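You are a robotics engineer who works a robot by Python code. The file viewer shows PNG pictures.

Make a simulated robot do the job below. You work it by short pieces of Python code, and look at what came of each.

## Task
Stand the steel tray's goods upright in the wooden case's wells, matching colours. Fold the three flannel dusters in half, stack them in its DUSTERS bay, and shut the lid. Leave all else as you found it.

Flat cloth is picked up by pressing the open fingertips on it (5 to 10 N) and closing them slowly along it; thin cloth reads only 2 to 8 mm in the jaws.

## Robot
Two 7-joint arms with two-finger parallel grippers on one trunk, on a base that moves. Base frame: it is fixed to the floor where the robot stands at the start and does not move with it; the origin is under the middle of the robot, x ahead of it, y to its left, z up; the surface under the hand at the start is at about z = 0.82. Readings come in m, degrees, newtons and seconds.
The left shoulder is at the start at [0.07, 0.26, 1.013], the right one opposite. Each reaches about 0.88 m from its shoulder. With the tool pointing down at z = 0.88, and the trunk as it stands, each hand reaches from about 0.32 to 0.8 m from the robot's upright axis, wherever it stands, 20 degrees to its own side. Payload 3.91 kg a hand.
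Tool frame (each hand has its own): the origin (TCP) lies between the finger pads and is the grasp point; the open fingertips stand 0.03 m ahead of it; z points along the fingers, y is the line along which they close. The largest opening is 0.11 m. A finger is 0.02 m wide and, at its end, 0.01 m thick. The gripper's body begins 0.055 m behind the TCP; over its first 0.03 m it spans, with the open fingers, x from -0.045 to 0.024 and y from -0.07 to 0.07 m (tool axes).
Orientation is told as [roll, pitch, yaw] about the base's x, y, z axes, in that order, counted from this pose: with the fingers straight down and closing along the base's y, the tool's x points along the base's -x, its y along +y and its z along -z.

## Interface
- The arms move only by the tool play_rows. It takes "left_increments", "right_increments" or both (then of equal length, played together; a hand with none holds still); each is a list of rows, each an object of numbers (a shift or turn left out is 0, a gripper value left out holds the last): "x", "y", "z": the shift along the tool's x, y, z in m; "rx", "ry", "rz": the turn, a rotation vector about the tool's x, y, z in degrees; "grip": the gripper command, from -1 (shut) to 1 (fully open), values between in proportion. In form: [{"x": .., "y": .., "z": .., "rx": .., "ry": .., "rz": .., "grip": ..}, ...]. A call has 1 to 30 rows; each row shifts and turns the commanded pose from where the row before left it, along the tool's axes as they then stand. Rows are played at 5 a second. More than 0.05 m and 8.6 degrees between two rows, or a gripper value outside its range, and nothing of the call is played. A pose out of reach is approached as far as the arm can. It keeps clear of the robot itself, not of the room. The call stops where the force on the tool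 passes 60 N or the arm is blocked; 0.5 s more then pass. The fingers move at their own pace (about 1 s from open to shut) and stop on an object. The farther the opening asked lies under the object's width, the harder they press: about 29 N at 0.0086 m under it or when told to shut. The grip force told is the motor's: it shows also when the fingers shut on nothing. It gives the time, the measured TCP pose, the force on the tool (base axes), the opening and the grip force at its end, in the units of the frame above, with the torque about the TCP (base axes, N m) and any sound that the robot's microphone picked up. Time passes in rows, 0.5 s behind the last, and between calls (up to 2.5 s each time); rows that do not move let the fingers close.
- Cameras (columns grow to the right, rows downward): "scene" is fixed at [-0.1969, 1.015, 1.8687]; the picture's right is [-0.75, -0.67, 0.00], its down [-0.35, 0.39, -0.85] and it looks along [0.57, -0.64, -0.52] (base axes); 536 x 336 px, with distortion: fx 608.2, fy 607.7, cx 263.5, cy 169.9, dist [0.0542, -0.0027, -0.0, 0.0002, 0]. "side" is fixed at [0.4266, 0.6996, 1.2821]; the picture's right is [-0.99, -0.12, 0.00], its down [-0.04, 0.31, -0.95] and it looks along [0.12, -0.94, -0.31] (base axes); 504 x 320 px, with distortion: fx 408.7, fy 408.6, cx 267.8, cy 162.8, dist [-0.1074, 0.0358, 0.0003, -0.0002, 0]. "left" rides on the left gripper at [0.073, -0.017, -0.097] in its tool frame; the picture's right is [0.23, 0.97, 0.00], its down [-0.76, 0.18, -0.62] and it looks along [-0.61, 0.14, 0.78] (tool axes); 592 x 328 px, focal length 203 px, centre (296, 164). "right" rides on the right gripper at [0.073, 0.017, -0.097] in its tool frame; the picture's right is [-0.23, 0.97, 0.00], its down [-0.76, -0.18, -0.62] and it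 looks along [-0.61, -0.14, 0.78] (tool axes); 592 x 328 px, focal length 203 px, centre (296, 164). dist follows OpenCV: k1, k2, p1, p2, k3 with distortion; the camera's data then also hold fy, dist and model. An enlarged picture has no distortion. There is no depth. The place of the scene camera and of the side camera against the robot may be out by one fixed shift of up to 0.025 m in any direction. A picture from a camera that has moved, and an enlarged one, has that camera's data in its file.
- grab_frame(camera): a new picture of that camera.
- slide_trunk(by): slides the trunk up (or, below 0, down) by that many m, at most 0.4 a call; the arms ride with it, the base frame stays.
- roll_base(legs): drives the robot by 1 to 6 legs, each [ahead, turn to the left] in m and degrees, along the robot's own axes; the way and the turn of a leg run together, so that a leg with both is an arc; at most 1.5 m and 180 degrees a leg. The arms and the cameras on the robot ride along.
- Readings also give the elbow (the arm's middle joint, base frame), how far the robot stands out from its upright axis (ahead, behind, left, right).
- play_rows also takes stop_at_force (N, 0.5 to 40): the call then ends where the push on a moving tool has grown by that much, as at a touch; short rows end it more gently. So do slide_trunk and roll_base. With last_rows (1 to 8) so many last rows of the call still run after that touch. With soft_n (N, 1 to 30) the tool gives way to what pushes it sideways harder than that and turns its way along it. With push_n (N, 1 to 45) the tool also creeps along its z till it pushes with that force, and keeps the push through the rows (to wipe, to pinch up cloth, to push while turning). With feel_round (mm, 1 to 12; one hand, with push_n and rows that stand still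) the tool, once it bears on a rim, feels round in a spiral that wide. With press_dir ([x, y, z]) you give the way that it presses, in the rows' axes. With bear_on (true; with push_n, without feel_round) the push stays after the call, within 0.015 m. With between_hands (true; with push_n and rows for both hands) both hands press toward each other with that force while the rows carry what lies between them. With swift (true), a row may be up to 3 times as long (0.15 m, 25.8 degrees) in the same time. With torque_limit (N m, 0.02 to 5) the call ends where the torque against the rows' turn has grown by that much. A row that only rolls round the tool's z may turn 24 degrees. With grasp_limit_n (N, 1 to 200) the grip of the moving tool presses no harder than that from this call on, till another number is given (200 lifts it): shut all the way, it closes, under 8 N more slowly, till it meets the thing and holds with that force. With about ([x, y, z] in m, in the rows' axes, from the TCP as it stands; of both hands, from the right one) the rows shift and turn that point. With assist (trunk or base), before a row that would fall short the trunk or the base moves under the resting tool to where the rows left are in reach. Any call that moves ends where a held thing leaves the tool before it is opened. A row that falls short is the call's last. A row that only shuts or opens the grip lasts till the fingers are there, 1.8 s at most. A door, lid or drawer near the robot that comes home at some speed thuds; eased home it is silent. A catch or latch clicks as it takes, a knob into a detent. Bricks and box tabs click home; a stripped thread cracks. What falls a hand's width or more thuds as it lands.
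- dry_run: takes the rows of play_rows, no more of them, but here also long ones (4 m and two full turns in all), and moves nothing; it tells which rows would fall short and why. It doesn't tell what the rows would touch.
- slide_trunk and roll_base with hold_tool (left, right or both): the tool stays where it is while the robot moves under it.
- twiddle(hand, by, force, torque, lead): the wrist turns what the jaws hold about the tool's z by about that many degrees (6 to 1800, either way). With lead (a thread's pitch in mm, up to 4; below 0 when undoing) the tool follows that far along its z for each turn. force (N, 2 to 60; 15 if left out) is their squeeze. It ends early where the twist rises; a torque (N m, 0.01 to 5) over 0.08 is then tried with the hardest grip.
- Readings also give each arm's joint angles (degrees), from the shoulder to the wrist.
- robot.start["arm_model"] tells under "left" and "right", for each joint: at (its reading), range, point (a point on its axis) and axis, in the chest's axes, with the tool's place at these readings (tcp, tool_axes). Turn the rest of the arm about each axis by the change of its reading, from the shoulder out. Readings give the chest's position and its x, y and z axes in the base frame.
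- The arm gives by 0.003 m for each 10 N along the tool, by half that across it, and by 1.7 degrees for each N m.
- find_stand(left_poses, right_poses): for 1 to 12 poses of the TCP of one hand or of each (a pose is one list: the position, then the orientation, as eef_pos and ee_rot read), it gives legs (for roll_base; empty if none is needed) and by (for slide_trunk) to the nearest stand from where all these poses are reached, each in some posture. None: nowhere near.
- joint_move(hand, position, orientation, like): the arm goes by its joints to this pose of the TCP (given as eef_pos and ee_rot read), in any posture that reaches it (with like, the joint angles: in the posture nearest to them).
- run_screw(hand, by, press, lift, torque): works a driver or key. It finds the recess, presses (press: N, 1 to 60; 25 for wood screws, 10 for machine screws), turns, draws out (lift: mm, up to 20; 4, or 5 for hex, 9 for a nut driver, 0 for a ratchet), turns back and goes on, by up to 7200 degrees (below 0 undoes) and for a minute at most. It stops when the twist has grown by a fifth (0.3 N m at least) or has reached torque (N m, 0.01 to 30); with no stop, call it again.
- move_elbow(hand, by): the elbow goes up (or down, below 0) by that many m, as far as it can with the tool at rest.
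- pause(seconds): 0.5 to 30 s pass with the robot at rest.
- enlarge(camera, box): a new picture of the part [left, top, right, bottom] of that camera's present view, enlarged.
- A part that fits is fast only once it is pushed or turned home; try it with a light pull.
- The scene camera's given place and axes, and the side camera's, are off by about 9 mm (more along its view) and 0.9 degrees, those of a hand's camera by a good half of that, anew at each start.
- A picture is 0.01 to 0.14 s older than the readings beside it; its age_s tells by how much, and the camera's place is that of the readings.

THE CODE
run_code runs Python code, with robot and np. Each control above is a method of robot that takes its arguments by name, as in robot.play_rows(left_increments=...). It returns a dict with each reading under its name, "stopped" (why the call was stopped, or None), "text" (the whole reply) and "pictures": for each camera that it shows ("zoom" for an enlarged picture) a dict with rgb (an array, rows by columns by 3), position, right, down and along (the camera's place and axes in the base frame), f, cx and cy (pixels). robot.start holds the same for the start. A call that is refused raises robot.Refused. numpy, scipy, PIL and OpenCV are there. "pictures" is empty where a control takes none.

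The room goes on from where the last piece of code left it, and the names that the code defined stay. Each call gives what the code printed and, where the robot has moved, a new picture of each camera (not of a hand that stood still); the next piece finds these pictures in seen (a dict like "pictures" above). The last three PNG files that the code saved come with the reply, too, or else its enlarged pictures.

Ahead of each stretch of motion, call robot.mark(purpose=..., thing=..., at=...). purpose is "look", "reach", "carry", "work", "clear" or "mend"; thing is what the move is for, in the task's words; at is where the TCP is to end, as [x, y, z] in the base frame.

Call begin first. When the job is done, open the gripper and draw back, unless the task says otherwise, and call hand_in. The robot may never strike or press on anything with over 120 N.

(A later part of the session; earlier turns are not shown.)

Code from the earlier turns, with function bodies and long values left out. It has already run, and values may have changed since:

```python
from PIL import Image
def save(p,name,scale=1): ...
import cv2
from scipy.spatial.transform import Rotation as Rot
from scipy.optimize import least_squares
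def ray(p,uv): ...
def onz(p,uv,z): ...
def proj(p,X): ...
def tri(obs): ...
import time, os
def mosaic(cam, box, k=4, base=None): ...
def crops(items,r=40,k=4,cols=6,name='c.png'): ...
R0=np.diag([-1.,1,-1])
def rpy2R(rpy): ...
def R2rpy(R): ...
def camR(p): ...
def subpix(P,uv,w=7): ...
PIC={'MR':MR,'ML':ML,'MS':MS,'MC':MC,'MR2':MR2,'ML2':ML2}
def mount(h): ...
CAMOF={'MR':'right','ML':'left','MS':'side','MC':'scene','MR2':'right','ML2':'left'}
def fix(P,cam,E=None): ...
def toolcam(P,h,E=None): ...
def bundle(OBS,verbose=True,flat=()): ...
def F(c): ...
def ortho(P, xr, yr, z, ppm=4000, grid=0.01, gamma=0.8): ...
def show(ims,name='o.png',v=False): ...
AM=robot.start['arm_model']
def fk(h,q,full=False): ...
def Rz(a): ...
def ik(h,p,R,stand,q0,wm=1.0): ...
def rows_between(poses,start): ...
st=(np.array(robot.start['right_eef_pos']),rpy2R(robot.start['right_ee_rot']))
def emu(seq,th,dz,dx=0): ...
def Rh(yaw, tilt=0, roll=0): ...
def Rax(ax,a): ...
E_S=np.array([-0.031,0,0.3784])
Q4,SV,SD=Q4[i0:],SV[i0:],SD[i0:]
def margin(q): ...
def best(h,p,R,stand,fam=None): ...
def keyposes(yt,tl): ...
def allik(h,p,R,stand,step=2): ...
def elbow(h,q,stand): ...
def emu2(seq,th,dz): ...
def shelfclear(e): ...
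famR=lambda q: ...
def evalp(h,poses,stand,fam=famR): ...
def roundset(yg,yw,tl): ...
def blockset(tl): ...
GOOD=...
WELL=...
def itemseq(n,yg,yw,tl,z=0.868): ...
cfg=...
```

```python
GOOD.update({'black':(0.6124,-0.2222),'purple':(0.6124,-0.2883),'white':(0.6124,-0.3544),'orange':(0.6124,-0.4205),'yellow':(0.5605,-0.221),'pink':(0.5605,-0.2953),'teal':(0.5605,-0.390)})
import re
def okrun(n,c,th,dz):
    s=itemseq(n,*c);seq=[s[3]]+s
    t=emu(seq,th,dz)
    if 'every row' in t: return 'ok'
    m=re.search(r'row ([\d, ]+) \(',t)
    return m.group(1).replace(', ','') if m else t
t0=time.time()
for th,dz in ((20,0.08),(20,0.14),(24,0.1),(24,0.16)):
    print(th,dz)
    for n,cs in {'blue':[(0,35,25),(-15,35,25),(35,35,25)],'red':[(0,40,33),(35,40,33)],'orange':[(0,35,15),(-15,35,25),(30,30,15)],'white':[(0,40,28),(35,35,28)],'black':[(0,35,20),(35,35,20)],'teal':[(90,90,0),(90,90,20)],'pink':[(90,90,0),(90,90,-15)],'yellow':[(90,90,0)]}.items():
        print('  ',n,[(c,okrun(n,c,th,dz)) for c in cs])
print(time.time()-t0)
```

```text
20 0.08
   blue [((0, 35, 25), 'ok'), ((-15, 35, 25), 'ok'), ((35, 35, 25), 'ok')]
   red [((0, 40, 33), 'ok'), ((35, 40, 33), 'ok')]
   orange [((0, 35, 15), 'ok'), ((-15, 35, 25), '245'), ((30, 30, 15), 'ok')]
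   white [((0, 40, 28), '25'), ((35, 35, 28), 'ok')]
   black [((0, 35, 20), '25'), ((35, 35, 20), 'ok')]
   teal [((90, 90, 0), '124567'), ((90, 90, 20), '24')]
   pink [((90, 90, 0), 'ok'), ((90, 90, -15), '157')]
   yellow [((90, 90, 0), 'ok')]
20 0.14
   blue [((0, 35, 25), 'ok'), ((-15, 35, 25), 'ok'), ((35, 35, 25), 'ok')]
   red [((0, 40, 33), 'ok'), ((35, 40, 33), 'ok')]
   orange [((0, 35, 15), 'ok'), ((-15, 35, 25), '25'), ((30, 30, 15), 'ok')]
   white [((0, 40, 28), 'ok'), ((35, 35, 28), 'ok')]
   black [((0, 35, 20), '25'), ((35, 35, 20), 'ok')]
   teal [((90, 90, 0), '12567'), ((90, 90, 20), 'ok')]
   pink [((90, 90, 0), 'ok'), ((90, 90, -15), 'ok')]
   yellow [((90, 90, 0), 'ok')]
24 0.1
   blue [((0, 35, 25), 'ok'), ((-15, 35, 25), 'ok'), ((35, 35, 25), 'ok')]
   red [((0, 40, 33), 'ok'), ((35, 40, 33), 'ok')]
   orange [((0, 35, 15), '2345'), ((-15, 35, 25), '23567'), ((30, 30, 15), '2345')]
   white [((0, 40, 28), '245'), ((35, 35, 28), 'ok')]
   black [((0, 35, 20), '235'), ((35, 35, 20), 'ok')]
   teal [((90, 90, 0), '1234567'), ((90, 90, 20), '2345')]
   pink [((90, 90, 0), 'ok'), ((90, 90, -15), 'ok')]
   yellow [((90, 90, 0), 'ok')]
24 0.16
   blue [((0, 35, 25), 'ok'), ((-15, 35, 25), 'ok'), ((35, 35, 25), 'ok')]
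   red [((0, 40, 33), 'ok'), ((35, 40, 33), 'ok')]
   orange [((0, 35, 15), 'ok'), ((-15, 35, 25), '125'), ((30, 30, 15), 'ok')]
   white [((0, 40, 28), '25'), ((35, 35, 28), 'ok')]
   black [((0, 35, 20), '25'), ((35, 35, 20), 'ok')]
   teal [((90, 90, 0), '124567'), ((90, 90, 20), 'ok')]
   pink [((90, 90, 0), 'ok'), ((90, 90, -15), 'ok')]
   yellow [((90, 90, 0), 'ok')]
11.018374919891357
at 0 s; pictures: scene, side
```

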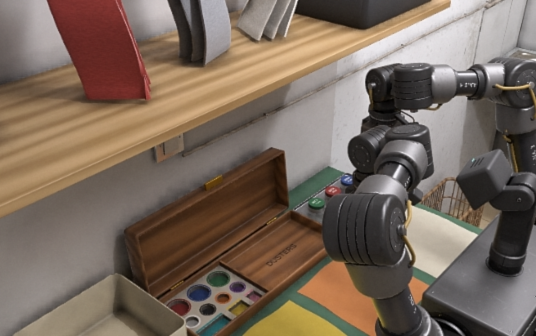

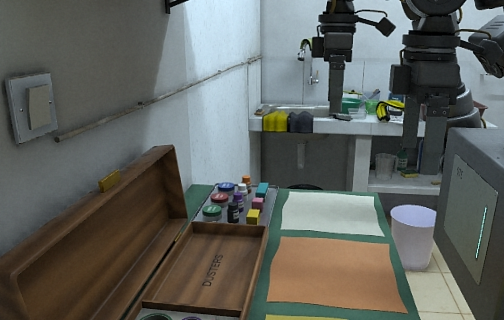

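```python
from scipy.spatial.transform import Slerp
LAST=dict(robot.start);LOG=[]
def cur(h): return np.array(LAST[h+'_eef_pos'],float),rpy2R(LAST[h+'_ee_rot'])
def g2c(w): return float(np.clip(2*w/0.11-1,-1,1))
def dense(wps,rad=0.04):
    # wps: list of (p,R,opening or None[,corner radius]); returns dense positions and waypoint parameter
    P=[np.array(w[0],float) for w in wps];n=len(P);pts=[];us=[]
    L=[np.linalg.norm(P[i+1]-P[i]) for i in range(n-1)]
    rin=[0]*n;rout=[0]*n
    for i in range(1,n-1):
        r=wps[i][3] if len(wps[i])>3 else rad
        rin[i]=min(r,L[i-1]*(0.999 if i==1 else 0.5));rout[i]=min(r,L[i]*(0.999 if i==n-2 else 0.5))
        if i==1: rin[i]=min(rin[i],L[0]*0.7)
        if i==n-2: rout[i]=min(rout[i],L[i]*0.7)
    for i in range(n-1):
        a=rout[i]/max(L[i],1e-9);b=1-rin[i+1]/max(L[i],1e-9)
        for t in np.linspace(a,b,60,endpoint=False): pts.append(P[i]+t*(P[i+1]-P[i]));us.append(i+t)
        if i<n-2:
            c=rout[i+1]/max(L[i+1],1e-9);A=P[i]+b*(P[i+1]-P[i]);C=P[i+1]+c*(P[i+2]-P[i+1])
            for t in np.linspace(0,1,40,endpoint=False):
                pts.append((1-t)**2*A+2*t*(1-t)*P[i+1]+t*t*C);us.append((1-t)**2*(i+b)+2*t*(1-t)*(i+1)+t*t*(i+1+c))
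    pts.append(P[-1]);us.append(n-1)
    return np.array(pts),np.array(us)
def timed(wps,vmax=0.22,acc=0.4,rad=0.04,nrows=None):
    pts,us=dense(wps,rad);n=len(wps)
    Rs=Slerp(np.arange(n),Rot.from_matrix([w[1] for w in wps]))(np.clip(us,0,n-1))
    d=np.diff(pts,axis=0);dl=np.linalg.norm(d,axis=1);da=np.degrees((Rs[:-1].inv()*Rs[1:]).magnitude())
    ds=np.maximum(np.maximum(dl,da*0.0058),1e-9)
    v=np.full(len(pts),vmax);tg=d/np.maximum(dl,1e-9)[:,None]
    kap=np.linalg.norm(np.diff(tg,axis=0),axis=1)/np.maximum((dl[1:]+dl[:-1])/2,1e-6)*((dl[1:]>1e-7)&(dl[:-1]>1e-7))
    v[1:-1]=np.minimum(vmax,np.maximum(np.sqrt(acc/np.maximum(kap,1e-6)),0.04));v[0]=v[-1]=0.02
    for i in range(1,len(v)): v[i]=min(v[i],np.sqrt(v[i-1]**2+2*acc*ds[i-1]))
    for i in range(len(v)-2,-1,-1): v[i]=min(v[i],np.sqrt(v[i+1]**2+2*acc*0.8*ds[i]))
    t=np.r_[0,np.cumsum(2*ds/(v[1:]+v[:-1]))];N=nrows or max(1,int(np.ceil(t[-1]/0.2)))
    tt=np.linspace(0,t[-1],N+1)[1:];u=np.interp(tt,t,us)
    pp=np.stack([np.interp(tt,t,pts[:,k]) for k in range(3)],1)
    RR=Slerp(np.arange(n),Rot.from_matrix([w[1] for w in wps]))(np.clip(u,0,n-1)).as_matrix()
    out=[]
    for p,R,ui in zip(pp,RR,u):
        gs=[wps[i][2] for i in range(n) if i<=np.ceil(ui-1e-9) and wps[i][2] is not None and i>0]
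        out.append((p,R,g2c(gs[-1]) if gs else None))
    return out
def report(r,hs=('right',)):
    for h in hs:
        print(h,'pos',np.array(r[h+'_eef_pos']),'rot',r[h+'_ee_rot'],'F',r[h+'_contact_force'],'open',r[h+'_opening'],'gF',r[h+'_grip_force'],'elbow',r[h+'_elbow'],'q',np.round(r[h+'_joint angles']))
    known=('clock','left_','right_','trunk travel','robot x','stands out','chest ')
    ex=[l for l in r['text'].split('\n') if not l.startswith(known)]
    print('t',r['clock'],'chest z',r['chest position'][2],'stopped',r['stopped'],ex)
def took(r,hs=('right',),quiet=False):
    LAST.update(r);LOG.append({k:v for k,v in r.items() if k!='pictures'})
    if not quiet: report(r,hs)
    return r
def play(h,poses,start=None,quiet=False,**kw):
    r=robot.play_rows(**{h+'_increments':rows_between(poses,start or cur(h))},**kw);took(r,(h,),quiet)
    p,R=cur(h)
    if not quiet: print('   rows',len(poses),'err mm',(p-poses[-1][0])*1000,'deg',np.degrees(Rot.from_matrix(R@poses[-1][1].T).as_rotvec()).round(2))
    return r
# clearance model
def boxpts(x,y,z,s=0.003):
    g=[np.linspace(a,b,max(2,int(abs(b-a)/s)+2)) for a,b in (x,y,z)]
    G=np.stack(np.meshgrid(*g,indexing='ij'),-1);m=np.zeros(G.shape[:3],bool)
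    m[[0,-1]]=True;m[:,[0,-1]]=True;m[:,:,[0,-1]]=True
    return G[m]
def handpts(w,h='right'):
    a=w/2;f=[]
    for s in (1,-1):
        f+=[boxpts((-.01,.01),(s*a,s*(a+.0092)),(.004,.03)),boxpts((-.01,.01),(s*a,s*(a+.0145)),(-.042,.003),.005),boxpts((-.012,.012),(s*a,s*(a+.017)),(-.075,-.042),.008)]
    s=1 if h=='right' else -1
    b=[boxpts((-.024,.024),(-.055,.055),(-.13,-.055),.008),boxpts((-.045,-.024),(-.025,.025),(-.093,-.057),.008),boxpts((-.035,.035),(-.035,.035),(-.16,-.11),.012),boxpts((-.05,.05),(-.05,.05),(-.24,-.16),.02),boxpts((.065,.102),(s*.0,s*.04),(-.133,-.094),.008)]
    return np.vstack(f+b)
def sdbox(P,lo,hi):
    lo,hi=np.array(lo),np.array(hi);q=np.abs(P-(lo+hi)/2)-(hi-lo)/2
    return np.linalg.norm(np.maximum(q,0),axis=1)+np.minimum(q.max(1),0)
def sdcyl(P,c,r,z0,z1):
    q=np.stack([np.linalg.norm(P[:,:2]-c,axis=1)-r,np.abs(P[:,2]-(z0+z1)/2)-(z1-z0)/2],1)
    return np.linalg.norm(np.maximum(q,0),axis=1)+np.minimum(q.max(1),0)
HINGE=np.array([0.7028,0,0.858]);LID={'ang':97.5}
SIZE={'tin':(0.0243,0.8495),'bottle':(0.014,0.8732)}
KIND={**{n:'tin' for n in ('green','red','blue')},**{n:'bottle' for n in ('black','purple','white','orange')},**{n:'block' for n in ('yellow','pink','teal')}}
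BLK={'yellow':(0.0455,0.8515),'pink':(0.0274,0.8552),'teal':(0.082,0.8535)}
PLACED=set();DZW=0.0055
def obst(P,skip=(),placed=None):
    placed=PLACED if placed is None else placed
    D={'table':P[:,2]-0.82,'insert':sdbox(P,(0.52,0.155,0.82),(0.696,0.369,0.8393)),'front':sdbox(P,(0.5145,-0.147,0.82),(0.5208,0.374,0.857)),'back':sdbox(P,(0.695,-0.147,0.82),(0.701,0.374,0.857)),
       'endL':sdbox(P,(0.5145,0.3675,0.82),(0.701,0.374,0.857)),'endR':sdbox(P,(0.5145,-0.147,0.82),(0.701,-0.141,0.857)),'div':sdbox(P,(0.52,0.1505,0.82),(0.696,0.156,0.8535)),
       'bin':sdbox(P,(0.525,0.395,0.82),(0.79,0.75,0.94)),'shelf':sdbox(P,(0.45,-0.47,1.428),(0.8,1,1.7)),'wall':0.79-P[:,0]}
    Q=(P-HINGE)@Rax('y',LID['ang'])
    D['lid']=np.maximum(sdbox(Q,(-0.188,-0.148,0),(-0.002,0.375,0.049)),-sdbox(Q,(-0.181,-0.141,-0.1),(-0.009,0.368,0.042)))
    D['tab']=sdbox(Q,(-0.208,0.082,0.014),(-0.186,0.144,0.022))
    for n in GOOD:
        if n in skip: continue
        c,dz=(np.array(WELL[n]),DZW) if n in placed else (np.array(GOOD[n]),0)
        if KIND[n]=='block': D[n]=sdbox(P,(c[0]-.0137,c[1]-BLK[n][0]/2,0.82),(c[0]+.0137,c[1]+BLK[n][0]/2,BLK[n][1]+dz))
        else: r,t=SIZE[KIND[n]];D[n]=sdcyl(P,c,r,0.82,t+dz)
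    return {k:v.min() for k,v in D.items()}
def clear(poses,w,h='right',skip=(),placed=None,extra=None,k=3):
    H=handpts(w,h)
    if extra is not None: H=np.vstack([H,extra])
    m={}
    for q in poses:
        for n,d in obst(q[0]+H@q[1].T,skip,placed).items(): m[n]=min(m.get(n,9),d)
    return [(n,round(d*1000,1)) for n,d in sorted(m.items(),key=lambda a:a[1])[:k]]
ORDER=['green','blue','red','purple','orange','black','white','pink','yellow','teal']
# yaw, tilt, height of the fingertips' middle on the tray, width
CFG={'green':(35,15,0.8385,0.0485),'blue':(35,22,0.8395,0.0485),'red':(38,28,0.8402,0.0485),'purple':(35,10,0.849,0.028),'orange':(35,15,0.847,0.028),'black':(35,18,0.847,0.028),'white':(35,25,0.847,0.028),'pink':(90,0,0.841,0.0274),'yellow':(90,0,0.838,0.0274),'teal':(90,20,0.840,0.0274)}
def grasp(n,xy=None,dz=0):
    yaw,tl,zt,w=CFG[n];R=Rh(yaw,tl);xy=GOOD[n] if xy is None else xy
    return np.r_[xy,zt+dz+0.005*np.cos(np.radians(tl))]-0.025*R[:,2],R
pl=set()
for n in ORDER:
    p,R=grasp(n);pw,_=grasp(n,WELL[n],DZW);w=CFG[n][3];up=[np.array([0,0,z]) for z in (0,0.02,0.04,0.06)]
    seq=[(pw+up[3],R),(p+up[3],R),(p,R),(p+up[3],R),(pw+up[3],R),(pw,R)]
    print(n,clear([(p+u,R) for u in up],w+0.014,skip=(n,),placed=pl),clear([(pw+u,R) for u in up],w+0.006,skip=(n,),placed=pl),emu(seq,22,0.12)[:90],evalp('right',seq+[((p+pw)/2+up[3],R),(p*.75+pw*.25+up[3],R)],(0,0,22,1.133)))
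    pl.add(n)
```

```text
green [('black', np.float64(7.2)), ('table', np.float64(15.9)), ('red', np.float64(20.7))] [('div', np.float64(1.6)), ('insert', np.float64(2.1)), ('back', np.float64(6.9))] every row is in reach ([23, 17, 21, 17, 23, 24, 21, 20], np.float64(0.047))
blue [('white', np.float64(15.2)), ('table', np.float64(15.8)), ('orange', np.float64(20.0))] [('insert', np.float64(2.0)), ('back', np.float64(6.8)), ('green', np.float64(7.5))] every row is in reach ([17, 12, 21, 12, 17, 18, 23, 15], np.float64(0.019))
red [('purple', np.float64(1.4)), ('table', np.float64(15.5)), ('white', np.float64(29.1))] [('insert', np.float64(1.7)), ('endL', np.float64(2.2)), ('back', np.float64(5.6))] every row is in reach ([8, 21, 30, 21, 8, 9, 26, 26], np.float64(0.007))
purple [('white', np.float64(16.6)), ('pink', np.float64(16.8)), ('black', np.float64(22.2))] [('div', np.float64(1.5)), ('insert', np.float64(13.5)), ('green', np.float64(18.1))] every row is in reach ([19, 7, 14, 7, 19, 20, 16, 15], np.float64(0.034))
orange [('teal', np.float64(11.8)), ('white', np.float64(22.1)), ('table', np.float64(24.4))] [('purple', np.float64(3.5)), ('insert', np.float64(10.6)), ('green', np.float64(18.9))] right hand would fall short: row 2, 4 (row 2: joint 3, 5 at its end (1 is at the shoulder) ([19, 13, 16, 13, 19, 19, 18, 10], np.float64(0.0))
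black [('yellow', np.float64(11.9)), ('table', np.float64(23.9)), ('endR', np.float64(44.1))] [('orange', np.float64(2.3)), ('insert', np.float64(10.1)), ('blue', np.float64(11.2))] every row is in reach ([12, 8, 18, 8, 12, 12, 17, 23], np.float64(0.033))
white [('teal', np.float64(14.8)), ('table', np.float64(22.8)), ('pink', np.float64(28.8))] [('endL', np.float64(0.1)), ('black', np.float64(0.4)), ('insert', np.float64(9.0))] every row is in reach ([6, 15, 20, 15, 6, 7, 17, 15], np.float64(0.002))
pink [('table', np.float64(21.0)), ('yellow', np.float64(42.1)), ('teal', np.float64(44.3))] [('front', np.float64(1.8)), ('purple', np.float64(6.7)), ('insert', np.float64(7.2))] every row is in reach ([20, 4, 10, 4, 20, 20, 18, 10], np.float64(0.034))
yellow [('table', np.float64(18.0)), ('endR', np.float64(64.0)), ('front', np.float64(64.7))] [('front', np.float64(1.8)), ('insert', np.float64(4.2)), ('orange', np.float64(6.6))] every row is in reach ([11, 12, 11, 12, 11, 11, 22, 11], np.float64(0.026))
teal [('table', np.float64(16.6)), ('wall', np.float64(174.5)), ('endR', np.float64(231.9))] [('front', np.float64(1.8)), ('insert', np.float64(2.8)), ('black', np.float64(7.8))] right hand would fall short: row 2, 3, 4, 5, 6 (row 2: joint 3, 5 at its end (1 is at the  ([16, 19, 18, 19, 16, 16, 26, 15], np.float64(0.008))
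at 0 s; pictures: scene, side
```

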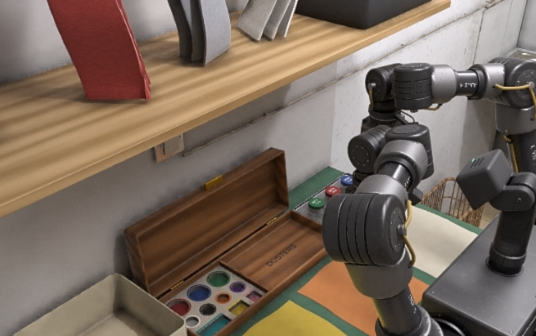

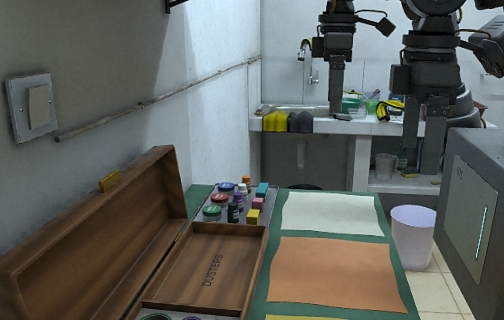

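```python
ORDER=['red','blue','green','white','black','orange','purple','teal','yellow','pink']
def trial(n,c,th,dz,pl,hv=0.058):
    CFG[n]=c;p,R=grasp(n);pw,_=grasp(n,WELL[n],DZW);w=c[3];up=[np.array([0,0,z]) for z in (0,0.02,0.04,hv)]
    mid=(p+pw)/2+up[3]+[0.02 if KIND[n]!='tin' else -0.02,0,0]
    seq=[(pw+up[2],R),(mid,R),(p+up[3],R),(p,R),(p+up[3],R),(mid,R),(pw+up[2],R),(pw,R)]
    t=emu(seq,th,dz);m=re.search(r'row ([\d, ]+) \(',t);ms,sc=evalp('right',seq,(0,0,th,1.013+dz))
    f=lambda l:[(a,float(b)) for a,b in l]
    print(' ',n,c[:2],'ok' if 'every' in t else m.group(1),min(ms),sc,f(clear([(p+u,R) for u in up],w+0.012,skip=(n,),placed=pl,k=1)),f(clear([(pw+u,R) for u in up],w+0.006,skip=(n,),placed=pl,k=2)))
OPT={'red':[(35,28,0.8405,0.0485),(38,25,0.84,0.0485),(32,28,0.8405,0.0485)],'blue':[(35,18,0.839,0.0485)],'green':[(38,15,0.839,0.0485)],'white':[(35,24,0.862,0.023),(30,27,0.862,0.023)],'black':[(35,16,0.862,0.023)],'orange':[(35,8,0.862,0.023),(25,15,0.862,0.023),(25,22,0.862,0.023)],'purple':[(35,10,0.862,0.023),(35,18,0.862,0.023)],'teal':[(90,10,0.840,0.0274),(90,15,0.840,0.0274),(90,25,0.840,0.0274)],'yellow':[(90,5,0.839,0.0274),(90,15,0.839,0.0274)],'pink':[(90,0,0.841,0.0274),(90,15,0.841,0.0274)]}
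for th,dz in ((21,0.14),):
    pl=set()
    for n in ORDER:
        for c in OPT[n]: trial(n,c,th,dz,pl,0.045 if KIND[n]=='block' else 0.058)
        pl.add(n)
```

```text
red (35, 28) ok 7 0.052 [('purple', 1.4)] [('endL', 1.5), ('insert', 2.0)]
  red (38, 25) ok 5 0.0 [('purple', 2.5)] [('insert', 2.0), ('endL', 2.2)]
  red (32, 28) ok 6 -0.001 [('purple', 0.9)] [('endL', 1.0), ('insert', 2.0)]
  blue (35, 18) ok 11 0.012 [('table', 15.9)] [('insert', 2.1), ('back', 6.8)]
  green (38, 15) ok 18 0.05 [('black', 5.2)] [('div', 2.3), ('insert', 2.6)]
  white (35, 24) ok 3 -0.005 [('orange', 18.3)] [('endL', 12.8), ('red', 19.9)]
  white (30, 27) ok 4 -0.002 [('orange', 17.1)] [('endL', 11.9), ('bin', 20.9)]
  black (35, 16) ok 9 0.011 [('yellow', 17.9)] [('white', 12.5), ('blue', 20.2)]
  orange (35, 8) ok 5 -0.012 [('teal', 16.9)] [('black', 12.8), ('green', 25.5)]
  orange (25, 15) ok 10 -0.009 [('teal', 20.2)] [('black', 11.7), ('insert', 25.6)]
  orange (25, 22) 1 11 -0.013 [('teal', 20.6)] [('black', 11.6), ('insert', 24.5)]
  purple (35, 10) ok 11 0.023 [('pink', 19.2)] [('orange', 12.7), ('div', 12.8)]
  purple (35, 18) ok 13 0.041 [('pink', 19.7)] [('div', 11.7), ('orange', 12.4)]
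  teal (90, 10) ok 2 -0.008 [('table', 18.3)] [('front', 1.8), ('insert', 4.5)]
  teal (90, 15) ok 8 -0.001 [('table', 17.4)] [('front', 1.8), ('insert', 3.6)]
  teal (90, 25) ok 19 0.02 [('table', 15.8)] [('front', 1.8), ('insert', 2.0)]
  yellow (90, 5) ok 10 0.03 [('table', 18.1)] [('front', 1.8), ('insert', 4.3)]
  yellow (90, 15) ok 18 0.041 [('table', 16.4)] [('front', 1.8), ('insert', 2.6)]
  pink (90, 0) ok 5 0.037 [('table', 21.0)] [('front', 1.8), ('purple', 6.7)]
  pink (90, 15) ok 9 0.045 [('table', 18.4)] [('front', 1.8), ('insert', 4.6)]
at 0 s; pictures: scene, side
```

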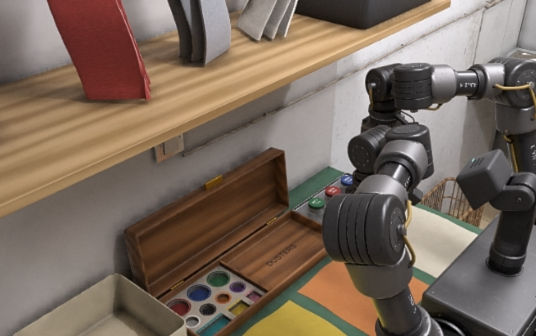

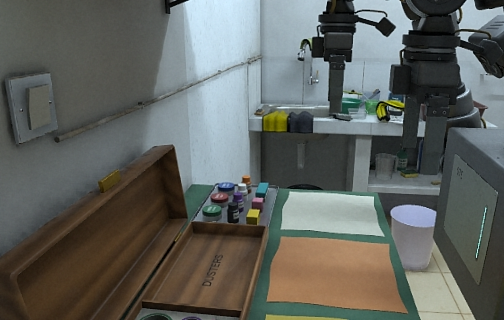

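```python
CFG={'red':(22,28,0.8405,0.0485),'blue':(35,20,0.8392,0.0485),'green':(30,15,0.839,0.0485),'white':(33,26,0.862,0.023),'black':(35,18,0.862,0.023),'orange':(28,15,0.862,0.023),'purple':(35,15,0.862,0.023),'teal':(90,22,0.840,0.0274),'yellow':(90,15,0.839,0.0274),'pink':(90,15,0.841,0.0274)}
YAWW={'red':42,'green':40}
def place(n,xy=None,dz=None):
    yaw,tl,zt,w=CFG[n];R=Rh(YAWW.get(n,yaw),tl);xy=WELL[n] if xy is None else xy
    return np.r_[xy,zt+(DZW if dz is None else dz)+0.005*np.cos(np.radians(tl))]-0.025*R[:,2],R
Z=lambda z:np.array([0,0,z])
p,R=grasp('red');H=p+Z(0.065)
print(clear([(p+Z(z),R) for z in (0,0.02,0.04,0.065)],0.0605,skip=('red',)))
p0,Rs=cur('right')
poses=timed([(p0,Rs,None),(H,R,0.0625)])
seq=[(q[0],q[1]) for q in poses]+[(H-Z(0.14),R)]+[(Rz(-a)@(H-Z(0.14)),Rz(-a)@R) for a in (11,22)]
t=robot.dry_run(right_increments=rows_between(seq,(p0,Rs)))['text'];print(t,clear(poses,0.11))
if 'every' in t:
    robot.mark(purpose='reach',thing='red wax tin',at=H.tolist())
    play('right',poses)
```

```text
[('purple', np.float64(2.9)), ('blue', np.float64(15.5)), ('table', np.float64(15.8))]
every row is in reach [('shelf', np.float64(16.9)), ('purple', np.float64(35.0)), ('black', np.float64(43.2))]
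right pos [ 0.6597 -0.3251  0.9314] rot [0.0, -27.9, 21.8] F [-0.1, 0.4, 0.2] open 0.0621 gF 0.0 elbow [0.331, -0.48, 1.181] q [ 126.   39. -125.   88.  -53.   15.  121.]
t 3.1 chest z 1.0138 stopped None ["right joints allow a turn about the tool's z of: [60.0, -300.0]"]
   rows 13 err mm [ 0.0822 -0.2033 -0.5884] deg [-0.04  0.09 -0.2 ]
at 3 s; pictures: scene, right, side
```

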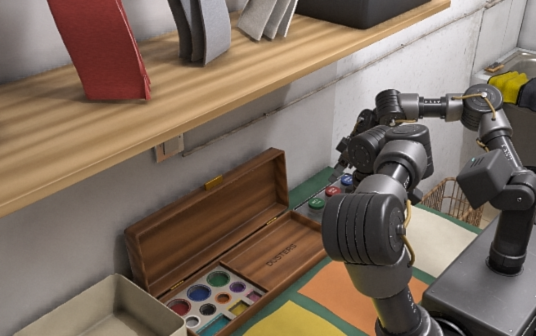

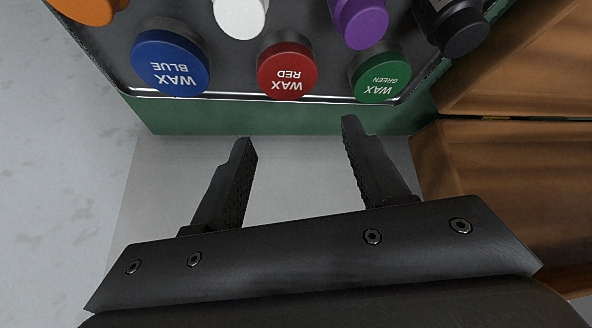

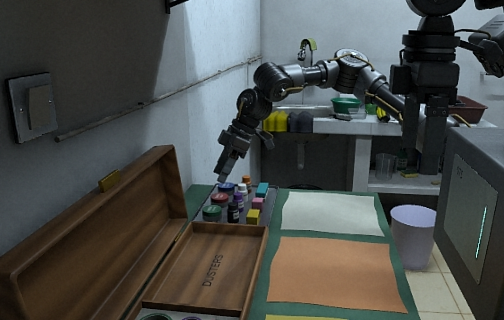

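```python
def circ(c,r,z,n=72):
    a=np.linspace(0,2*np.pi,n);return np.stack([c[0]+r*np.cos(a),c[1]+r*np.sin(a),np.full(n,z)],1)
def rect(c,lx,ly,z): return np.array([[c[0]+a*lx/2,c[1]+b*ly/2,z] for a,b in ((1,1),(1,-1),(-1,-1),(-1,1),(1,1))])
def overlay(P,curves,name='ov.png',gamma=0.75):
    im=(255*(P['rgb']/255.)**gamma).astype(np.uint8).copy()
    for c in curves:
        if ((c-P['position'])@P['along']).min()<0.01: continue
        cv2.polylines(im,[(proj(P,c)*16).astype(np.int32)],False,(0,255,0),1,cv2.LINE_AA,4)
    Image.fromarray(im).save(name);return im
def topc(n,xy=None,dz=0):
    xy=GOOD[n] if xy is None else xy
    if KIND[n]=='block': return rect(xy,0.0274,BLK[n][0],BLK[n][1]+dz)
    return circ(xy,0.0243 if KIND[n]=='tin' else 0.0115,SIZE[KIND[n]][1]+dz)
PIC['R1']=mosaic('right',[40,0,520,140],3);CAMOF['R1']='right'
overlay(F('R1'),[topc(n) for n in GOOD],'ov1.png')
robot.mark(purpose='reach',thing='red wax tin',at=H.tolist())
took(robot.slide_trunk(by=0.14,hold_tool='right'))
took(robot.roll_base(legs=[[0,22]],hold_tool='right'));print(LAST['robot x, y, heading'])
PIC['R2']=mosaic('right',[40,0,520,140],3);CAMOF['R2']='right'
im2=overlay(F('R2'),[topc(n) for n in GOOD],'ov2.png')
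show([np.array(Image.open('ov1.png')),im2],'ov.png',True)
```

```text
right pos [ 0.6596 -0.3248  0.9309] rot [-0.1, -27.9, 21.8] F [-0.1, 0.1, 0.2] open 0.0621 gF 0.1 elbow [0.357, -0.492, 1.243] q [ 111.   42. -126.   91.  -43.    2.  120.]
t 5.7 chest z 1.1533 stopped None []
right pos [ 0.6609 -0.3234  0.9317] rot [0.2, -28.2, 22.2] F [0.0, 0.3, 0.0] open 0.0621 gF 0.0 elbow [0.373, -0.529, 1.186] q [ 128.   81. -131.  109.  -60.   -8.  115.]
t 9.7 chest z 1.1527 stopped None []
[-0.0009, 0.0001, 22.0]
at 10 s; pictures: scene, left, side, ov1.png, ov2.png, ov.png
```

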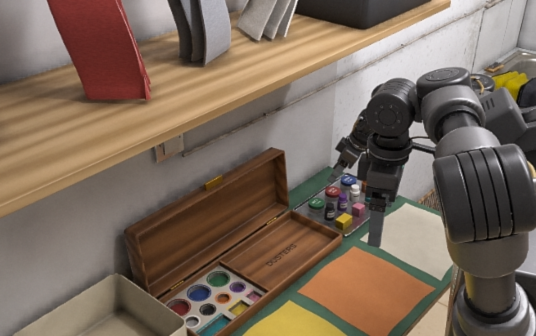

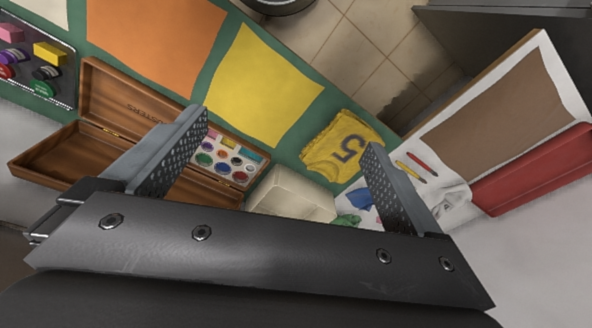

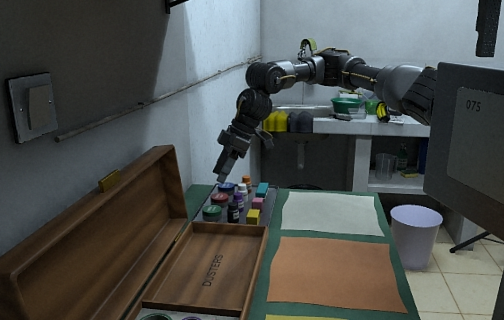

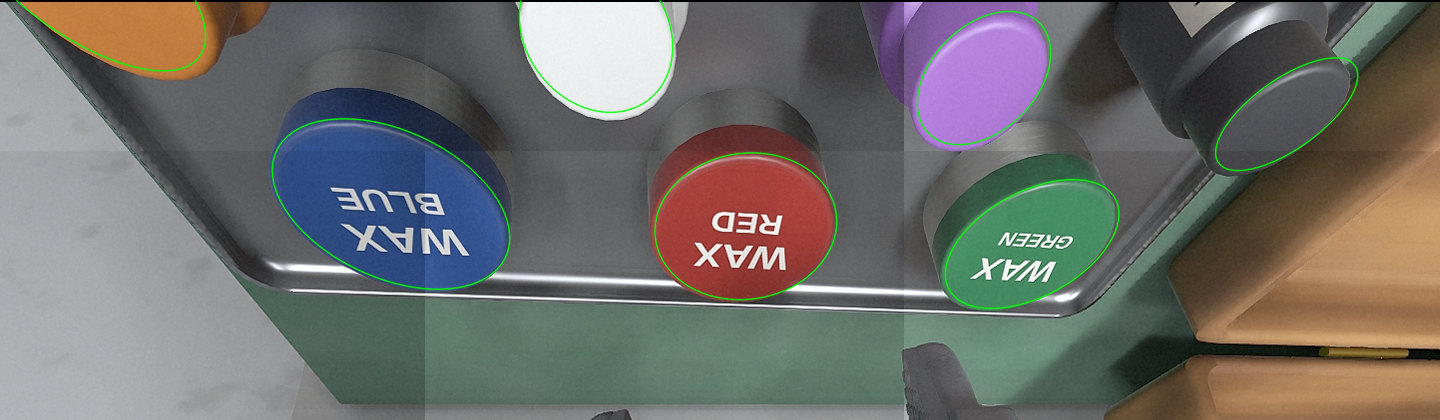

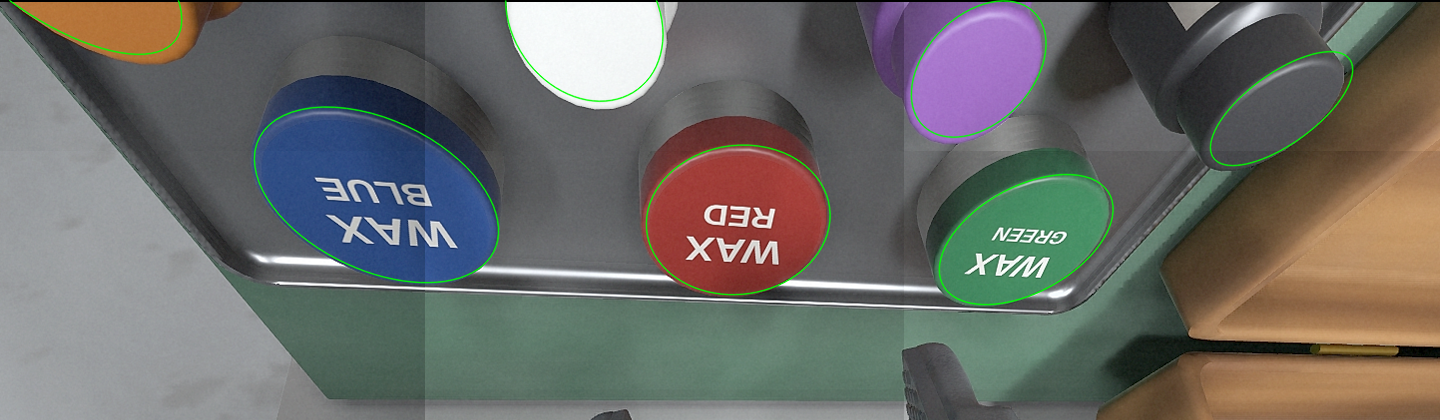

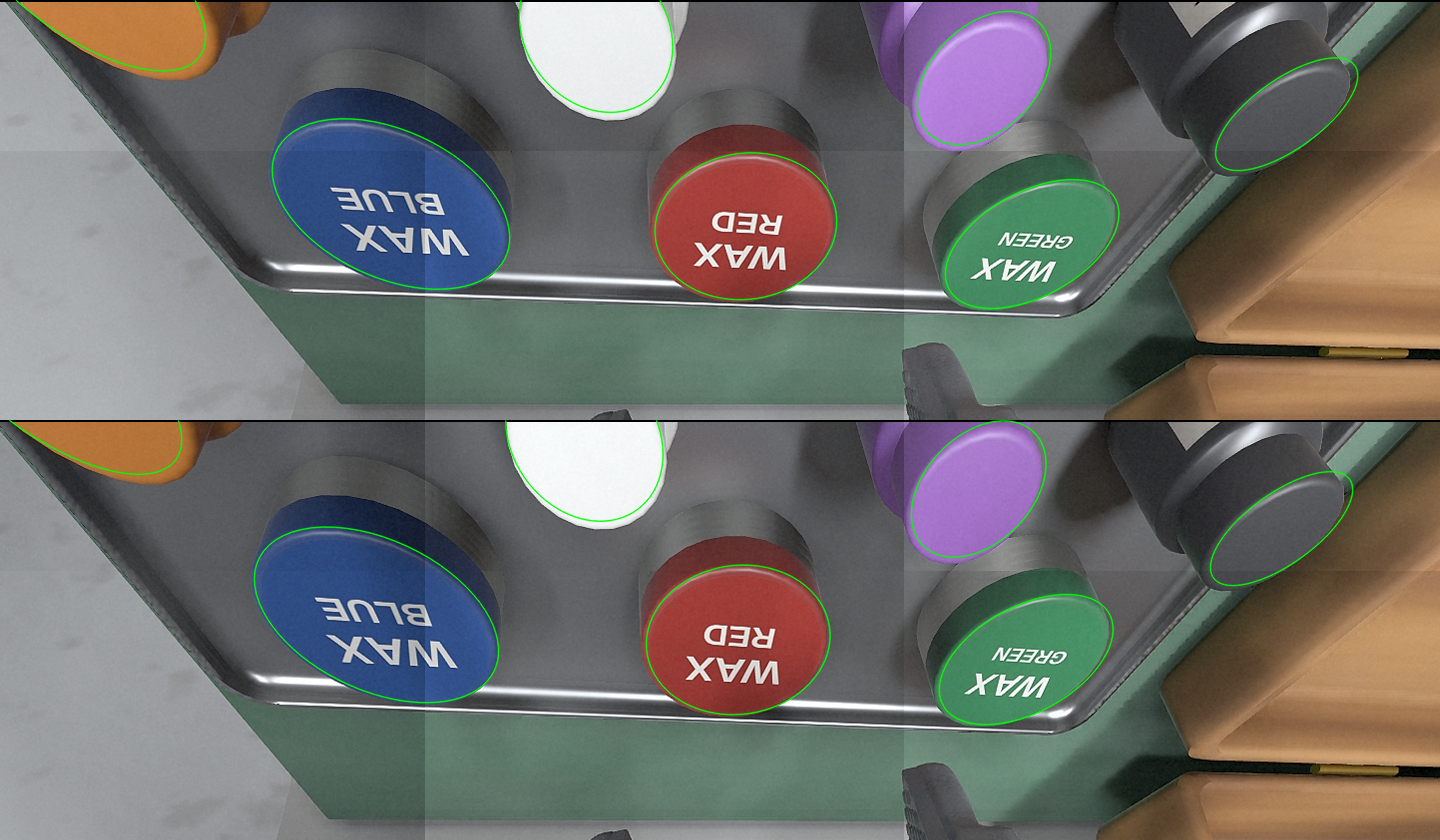

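```python
for n in ('black','purple','white','orange'): GOOD[n]=(0.6129,GOOD[n][1])
HELD={}
def pick(n,squeeze=0.006):
    p,R=grasp(n);w=CFG[n][3]
    robot.mark(purpose='reach',thing=NAME[n],at=p.tolist())
    poses=timed([(*cur('right'),None),(p,R,None)],vmax=0.1,acc=0.25)
    poses+=[(p,R,None),(p,R,g2c(w-squeeze))]
    r=play('right',poses)
    pc,Rc=cur('right');top=topc(n)[0,2]
    HELD[n]=Rc.T@(np.r_[GOOD[n],top]-pc);HELD[n][1]=0
    HELD[n+'R']=Rc.T
    return r['stopped'] is None and abs(r['right_opening']-w)<0.004 and r['right_grip_force']>5
NAME={'red':'red wax tin','blue':'blue wax tin','green':'green wax tin','black':'black bottle','white':'white bottle','orange':'orange bottle','purple':'purple bottle','teal':'teal brush','yellow':'yellow block','pink':'pink block'}
def itempts(n):
    p,R=grasp(n);c=GOOD[n]
    if KIND[n]=='block': P=boxpts((c[0]-.0137,c[0]+.0137),(c[1]-BLK[n][0]/2,c[1]+BLK[n][0]/2),(0.8225,BLK[n][1]),0.005)
    else: P=np.vstack([circ(c,SIZE[KIND[n]][0],z,36) for z in np.linspace(0.8225,SIZE[KIND[n]][1],6)])
    return (P-p)@R
def carrypath(n,lift=0.064,hov=0.033,xm=None):
    p,R=cur('right');pw,Rw=place(n);_,Rg=grasp(n);zt=p[2]+lift
    a=np.r_[p[:2],zt];b=np.r_[pw[:2],zt];mid=(a+b)/2
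    if xm is not None: mid[0]=xm
    Rm=Slerp([0,1],Rot.from_matrix([Rg,Rw]))(0.5).as_matrix()
    return timed([(p,R,None),(a,Rg,None,0.03),(mid,Rm,None,0.2),(b,Rw,None,0.03),(pw+Z(hov),Rw,None)])
def carry(n,**kw):
    poses=carrypath(n,**kw)
    t=robot.dry_run(right_increments=rows_between(poses,cur('right')))['text']
    c=clear(poses[2:],CFG[n][3],skip=(n,),extra=itempts(n));print(t,c)
    if 'every' not in t or c[0][1]<1.5: return False
    robot.mark(purpose='carry',thing=NAME[n],at=place(n)[0].tolist())
    r=play('right',poses);return r['stopped'] is None
def wellc(n):
    if KIND[n]=='block': return rect(WELL[n],0.030,BLK[n][0]+0.0027,0.8393)
    return circ(WELL[n],0.0302 if KIND[n]=='tin' else 0.0203,0.8393)
def lookwell(n,box=(150,0,470,190),k=3):
    PIC['Rw']=mosaic('right',list(box),k);CAMOF['Rw']='right'
    pc,Rc=cur('right');X=pc+Rc@HELD[n];print('held top',X,'well',WELL[n])
    overlay(F('Rw'),[wellc(m) for m in WELL]+[topc(n,X[:2],X[2]-topc(n)[0,2])],'ov.png')
if pick('red'):
    if carry('red',xm=0.63): lookwell('red')
```

```text
right pos [ 0.6593 -0.3251  0.8673] rot [0.1, -28.2, 21.6] F [-0.3, -0.2, 0.9] open 0.0484 gF 17.6 elbow [0.378, -0.527, 1.163] q [ 109.   82. -123.  107.  -50.  -13.  112.]
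t 12.2 chest z 1.153 stopped None ["right joints allow a turn about the tool's z of: [60.0, -280.0]"]
   rows 7 err mm [-0.3178 -0.2033  0.3116] deg [ 0.16 -0.15 -0.35]
every row is in reach [('back', np.float64(13.1)), ('endL', np.float64(14.1)), ('black', np.float64(16.7))]
right pos [0.6461 0.3215 0.9029] rot [0.1, -27.9, 42.2] F [-0.5, 0.2, -0.2] open 0.0484 gF 17.2 elbow [0.455, 0.026, 1.177] q [  96.  -13. -115.   42.  -54.    5.  133.]
t 16.8 chest z 1.1524 stopped None ["right joints allow a turn about the tool's z of: [150.0, -330.0]"]
   rows 21 err mm [-3.3779 -0.3466 -2.5884] deg [-0.    0.13  0.25]
held top [0.655  0.3296 0.885 ] well (0.6582, 0.3297)
at 17 s; pictures: scene, right, side, ov.png
```

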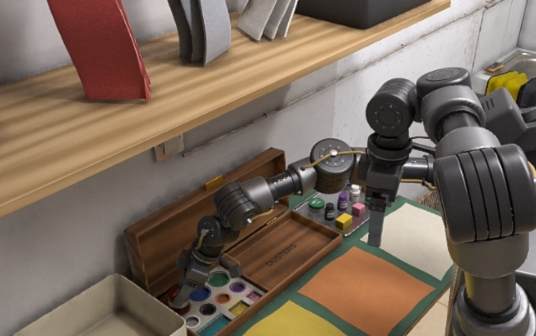

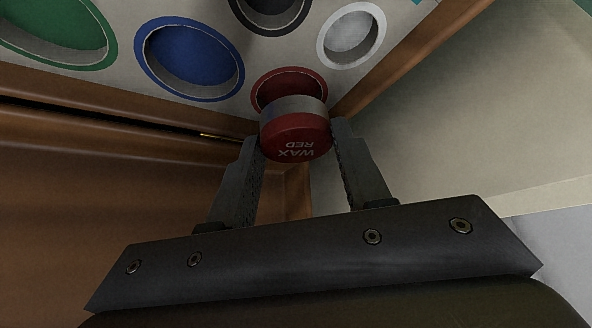

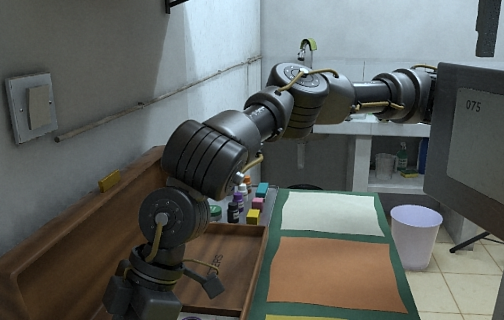

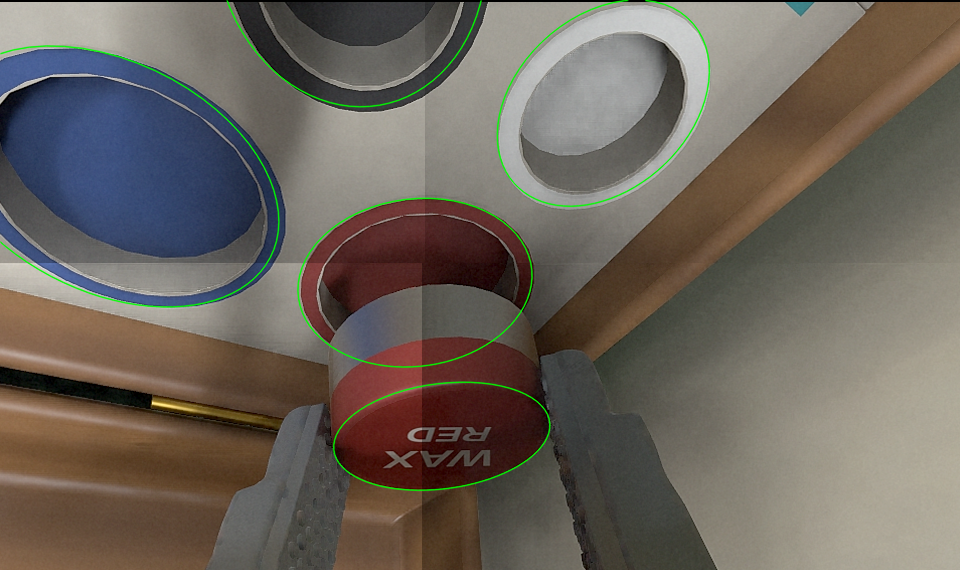

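```python
from scipy.ndimage import map_coordinates,gaussian_filter1d
def fitcirc(P,c,r,z,win=0.0022,mask=None,fixr=False):
    a=np.linspace(0,2*np.pi,120,endpoint=False);rr=np.linspace(-win,win,45)
    X=np.stack([c[0]+np.outer(np.cos(a),r+rr),c[1]+np.outer(np.sin(a),r+rr),np.full((120,45),z)],-1)
    uv=proj(P,X);Hh,Ww=P['rgb'].shape[:2]
    ok=((uv[...,0]>3)&(uv[...,0]<Ww-4)&(uv[...,1]>4)&(uv[...,1]<Hh-4)).all(1)
    I=np.stack([map_coordinates(P['rgb'][...,k].astype(float),[uv[...,1],uv[...,0]],order=1) for k in range(3)],-1)
    g=np.linalg.norm(gaussian_filter1d(I,2,axis=1,order=1),axis=-1);j=g.argmax(1)
    ok&=(j>2)&(j<42)&(g.max(1)>1.5)
    if ok.sum()<15: return None
    d=rr[j][ok];A=np.stack([np.cos(a),np.sin(a),np.ones(120)],1)[ok]
    if fixr: A=A[:,:2]
    s=least_squares(lambda x:A@x-d,np.zeros(A.shape[1]),loss='cauchy',f_scale=0.0002)
    return s.x*1000,int((np.abs(s.fun)<0.0003).sum())
Pw=fix(mosaic('right',[0,0,470,190],3),'right')
for n in ('red','blue','green','white','black'): print(n,fitcirc(Pw,WELL[n],0.0302 if KIND[n]=='tin' else 0.0203,0.8393))
pc,Rc=cur('right');X=pc+Rc@HELD['red'];print('held',fitcirc(Pw,X[:2],0.0243,X[2]))
def lower(n,off=(0,0),extra=0.004,F_=5):
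    p,R=cur('right');_,Rw=place(n);top=topc(n)[0,2]+DZW
    pw=np.r_[np.array(WELL[n])+off,top]-Rw@HELD[n]
    robot.mark(purpose='carry',thing=NAME[n],at=pw.tolist())
    h=p[2]-pw[2]
    zs=[h-0.004]+list(np.arange(h-0.009,-extra,-0.005))+[-extra]
    r=play('right',[(pw+Z(z),Rw,None) for z in zs],stop_at_force=F_)
    pc,Rc=cur('right');X=pc+Rc@HELD[n];print('top now',X,'dz',X[2]-topc(n)[0,2]);return X[2]-topc(n)[0,2]
lower('red')
```

```text
red (array([-0.2337,  0.608 , -0.059 ]), 79)
blue (array([-0.4565,  1.5116, -0.1247]), 120)
green (array([-0.3821,  2.5203, -0.4058]), 34)
white (array([0.5267, 0.7961, 0.037 ]), 101)
black (array([ 0.3969,  1.366 , -0.0169]), 51)
held (array([ 0.0622,  0.2686, -0.3727]), 68)
right pos [0.6501 0.3218 0.8695] rot [0.1, -28.0, 42.2] F [-0.2, 0.2, 0.2] open 0.0484 gF 17.0 elbow [0.451, 0.032, 1.152] q [  92.  -14. -117.   38.  -51.    5.  131.]
t 18.6 chest z 1.1524 stopped None ["right joints allow a turn about the tool's z of: [150.0, -330.0]"]
   rows 8 err mm [0.851  0.1595 0.6576] deg [0.07 0.06 0.25]
top now [0.659  0.3299 0.8517] dz 0.002157667879129188
at 19 s; pictures: scene, right, side, 283_zoom.png, 284_zoom.png, 285_zoom.png
```

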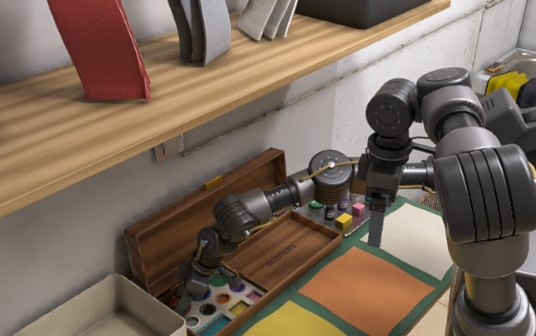

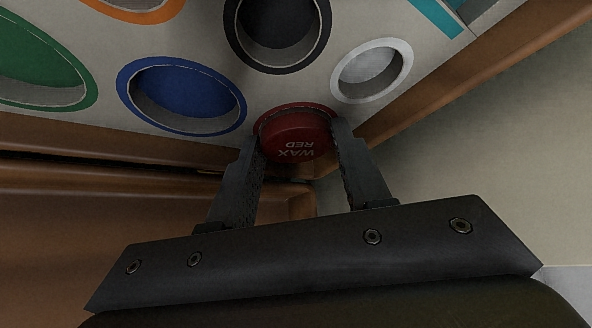

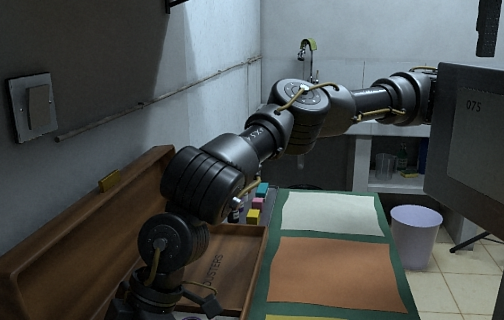

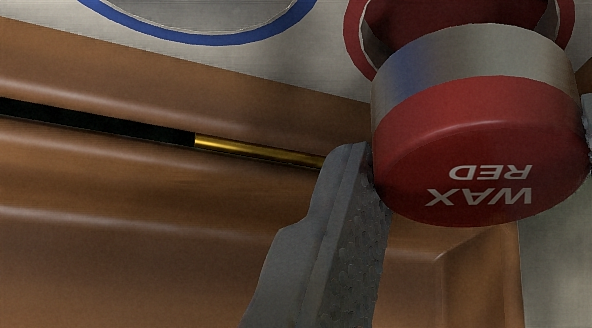

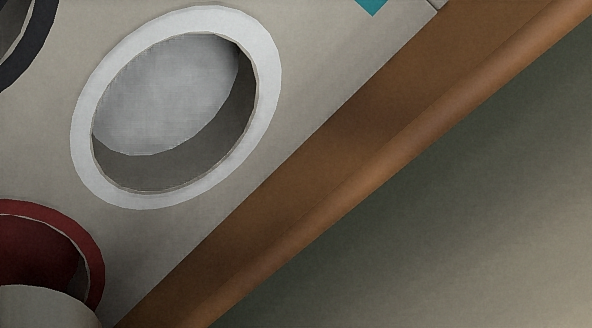

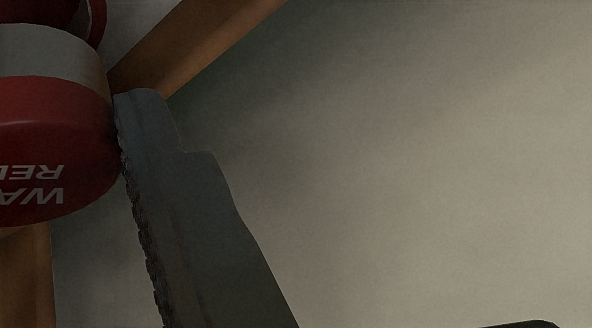

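```python
Pn=fix(mosaic('right',[60,0,440,180],3),'right')
im=overlay(Pn,[circ(np.array(WELL['blue'])+[-0.0002,0.0014],0.0256,z) for z in (0.8393,0.828,0.826,0.824)]+[circ(np.array(WELL['white'])+[0.0005,0.0008],0.0158,z) for z in (0.8393,0.828,0.826,0.824)],'ov1.png',0.55)
im=overlay(Pw,[circ(X[:2],0.0241,X[2]-z) for z in (0,0.025,0.027,0.029)],'ov2.png',0.55)
Image.fromarray(im[200:520,700:1100]).resize((800,640)).save('ov2.png')
```

```text
at 19 s; pictures: ov1.png, ov2.png
```

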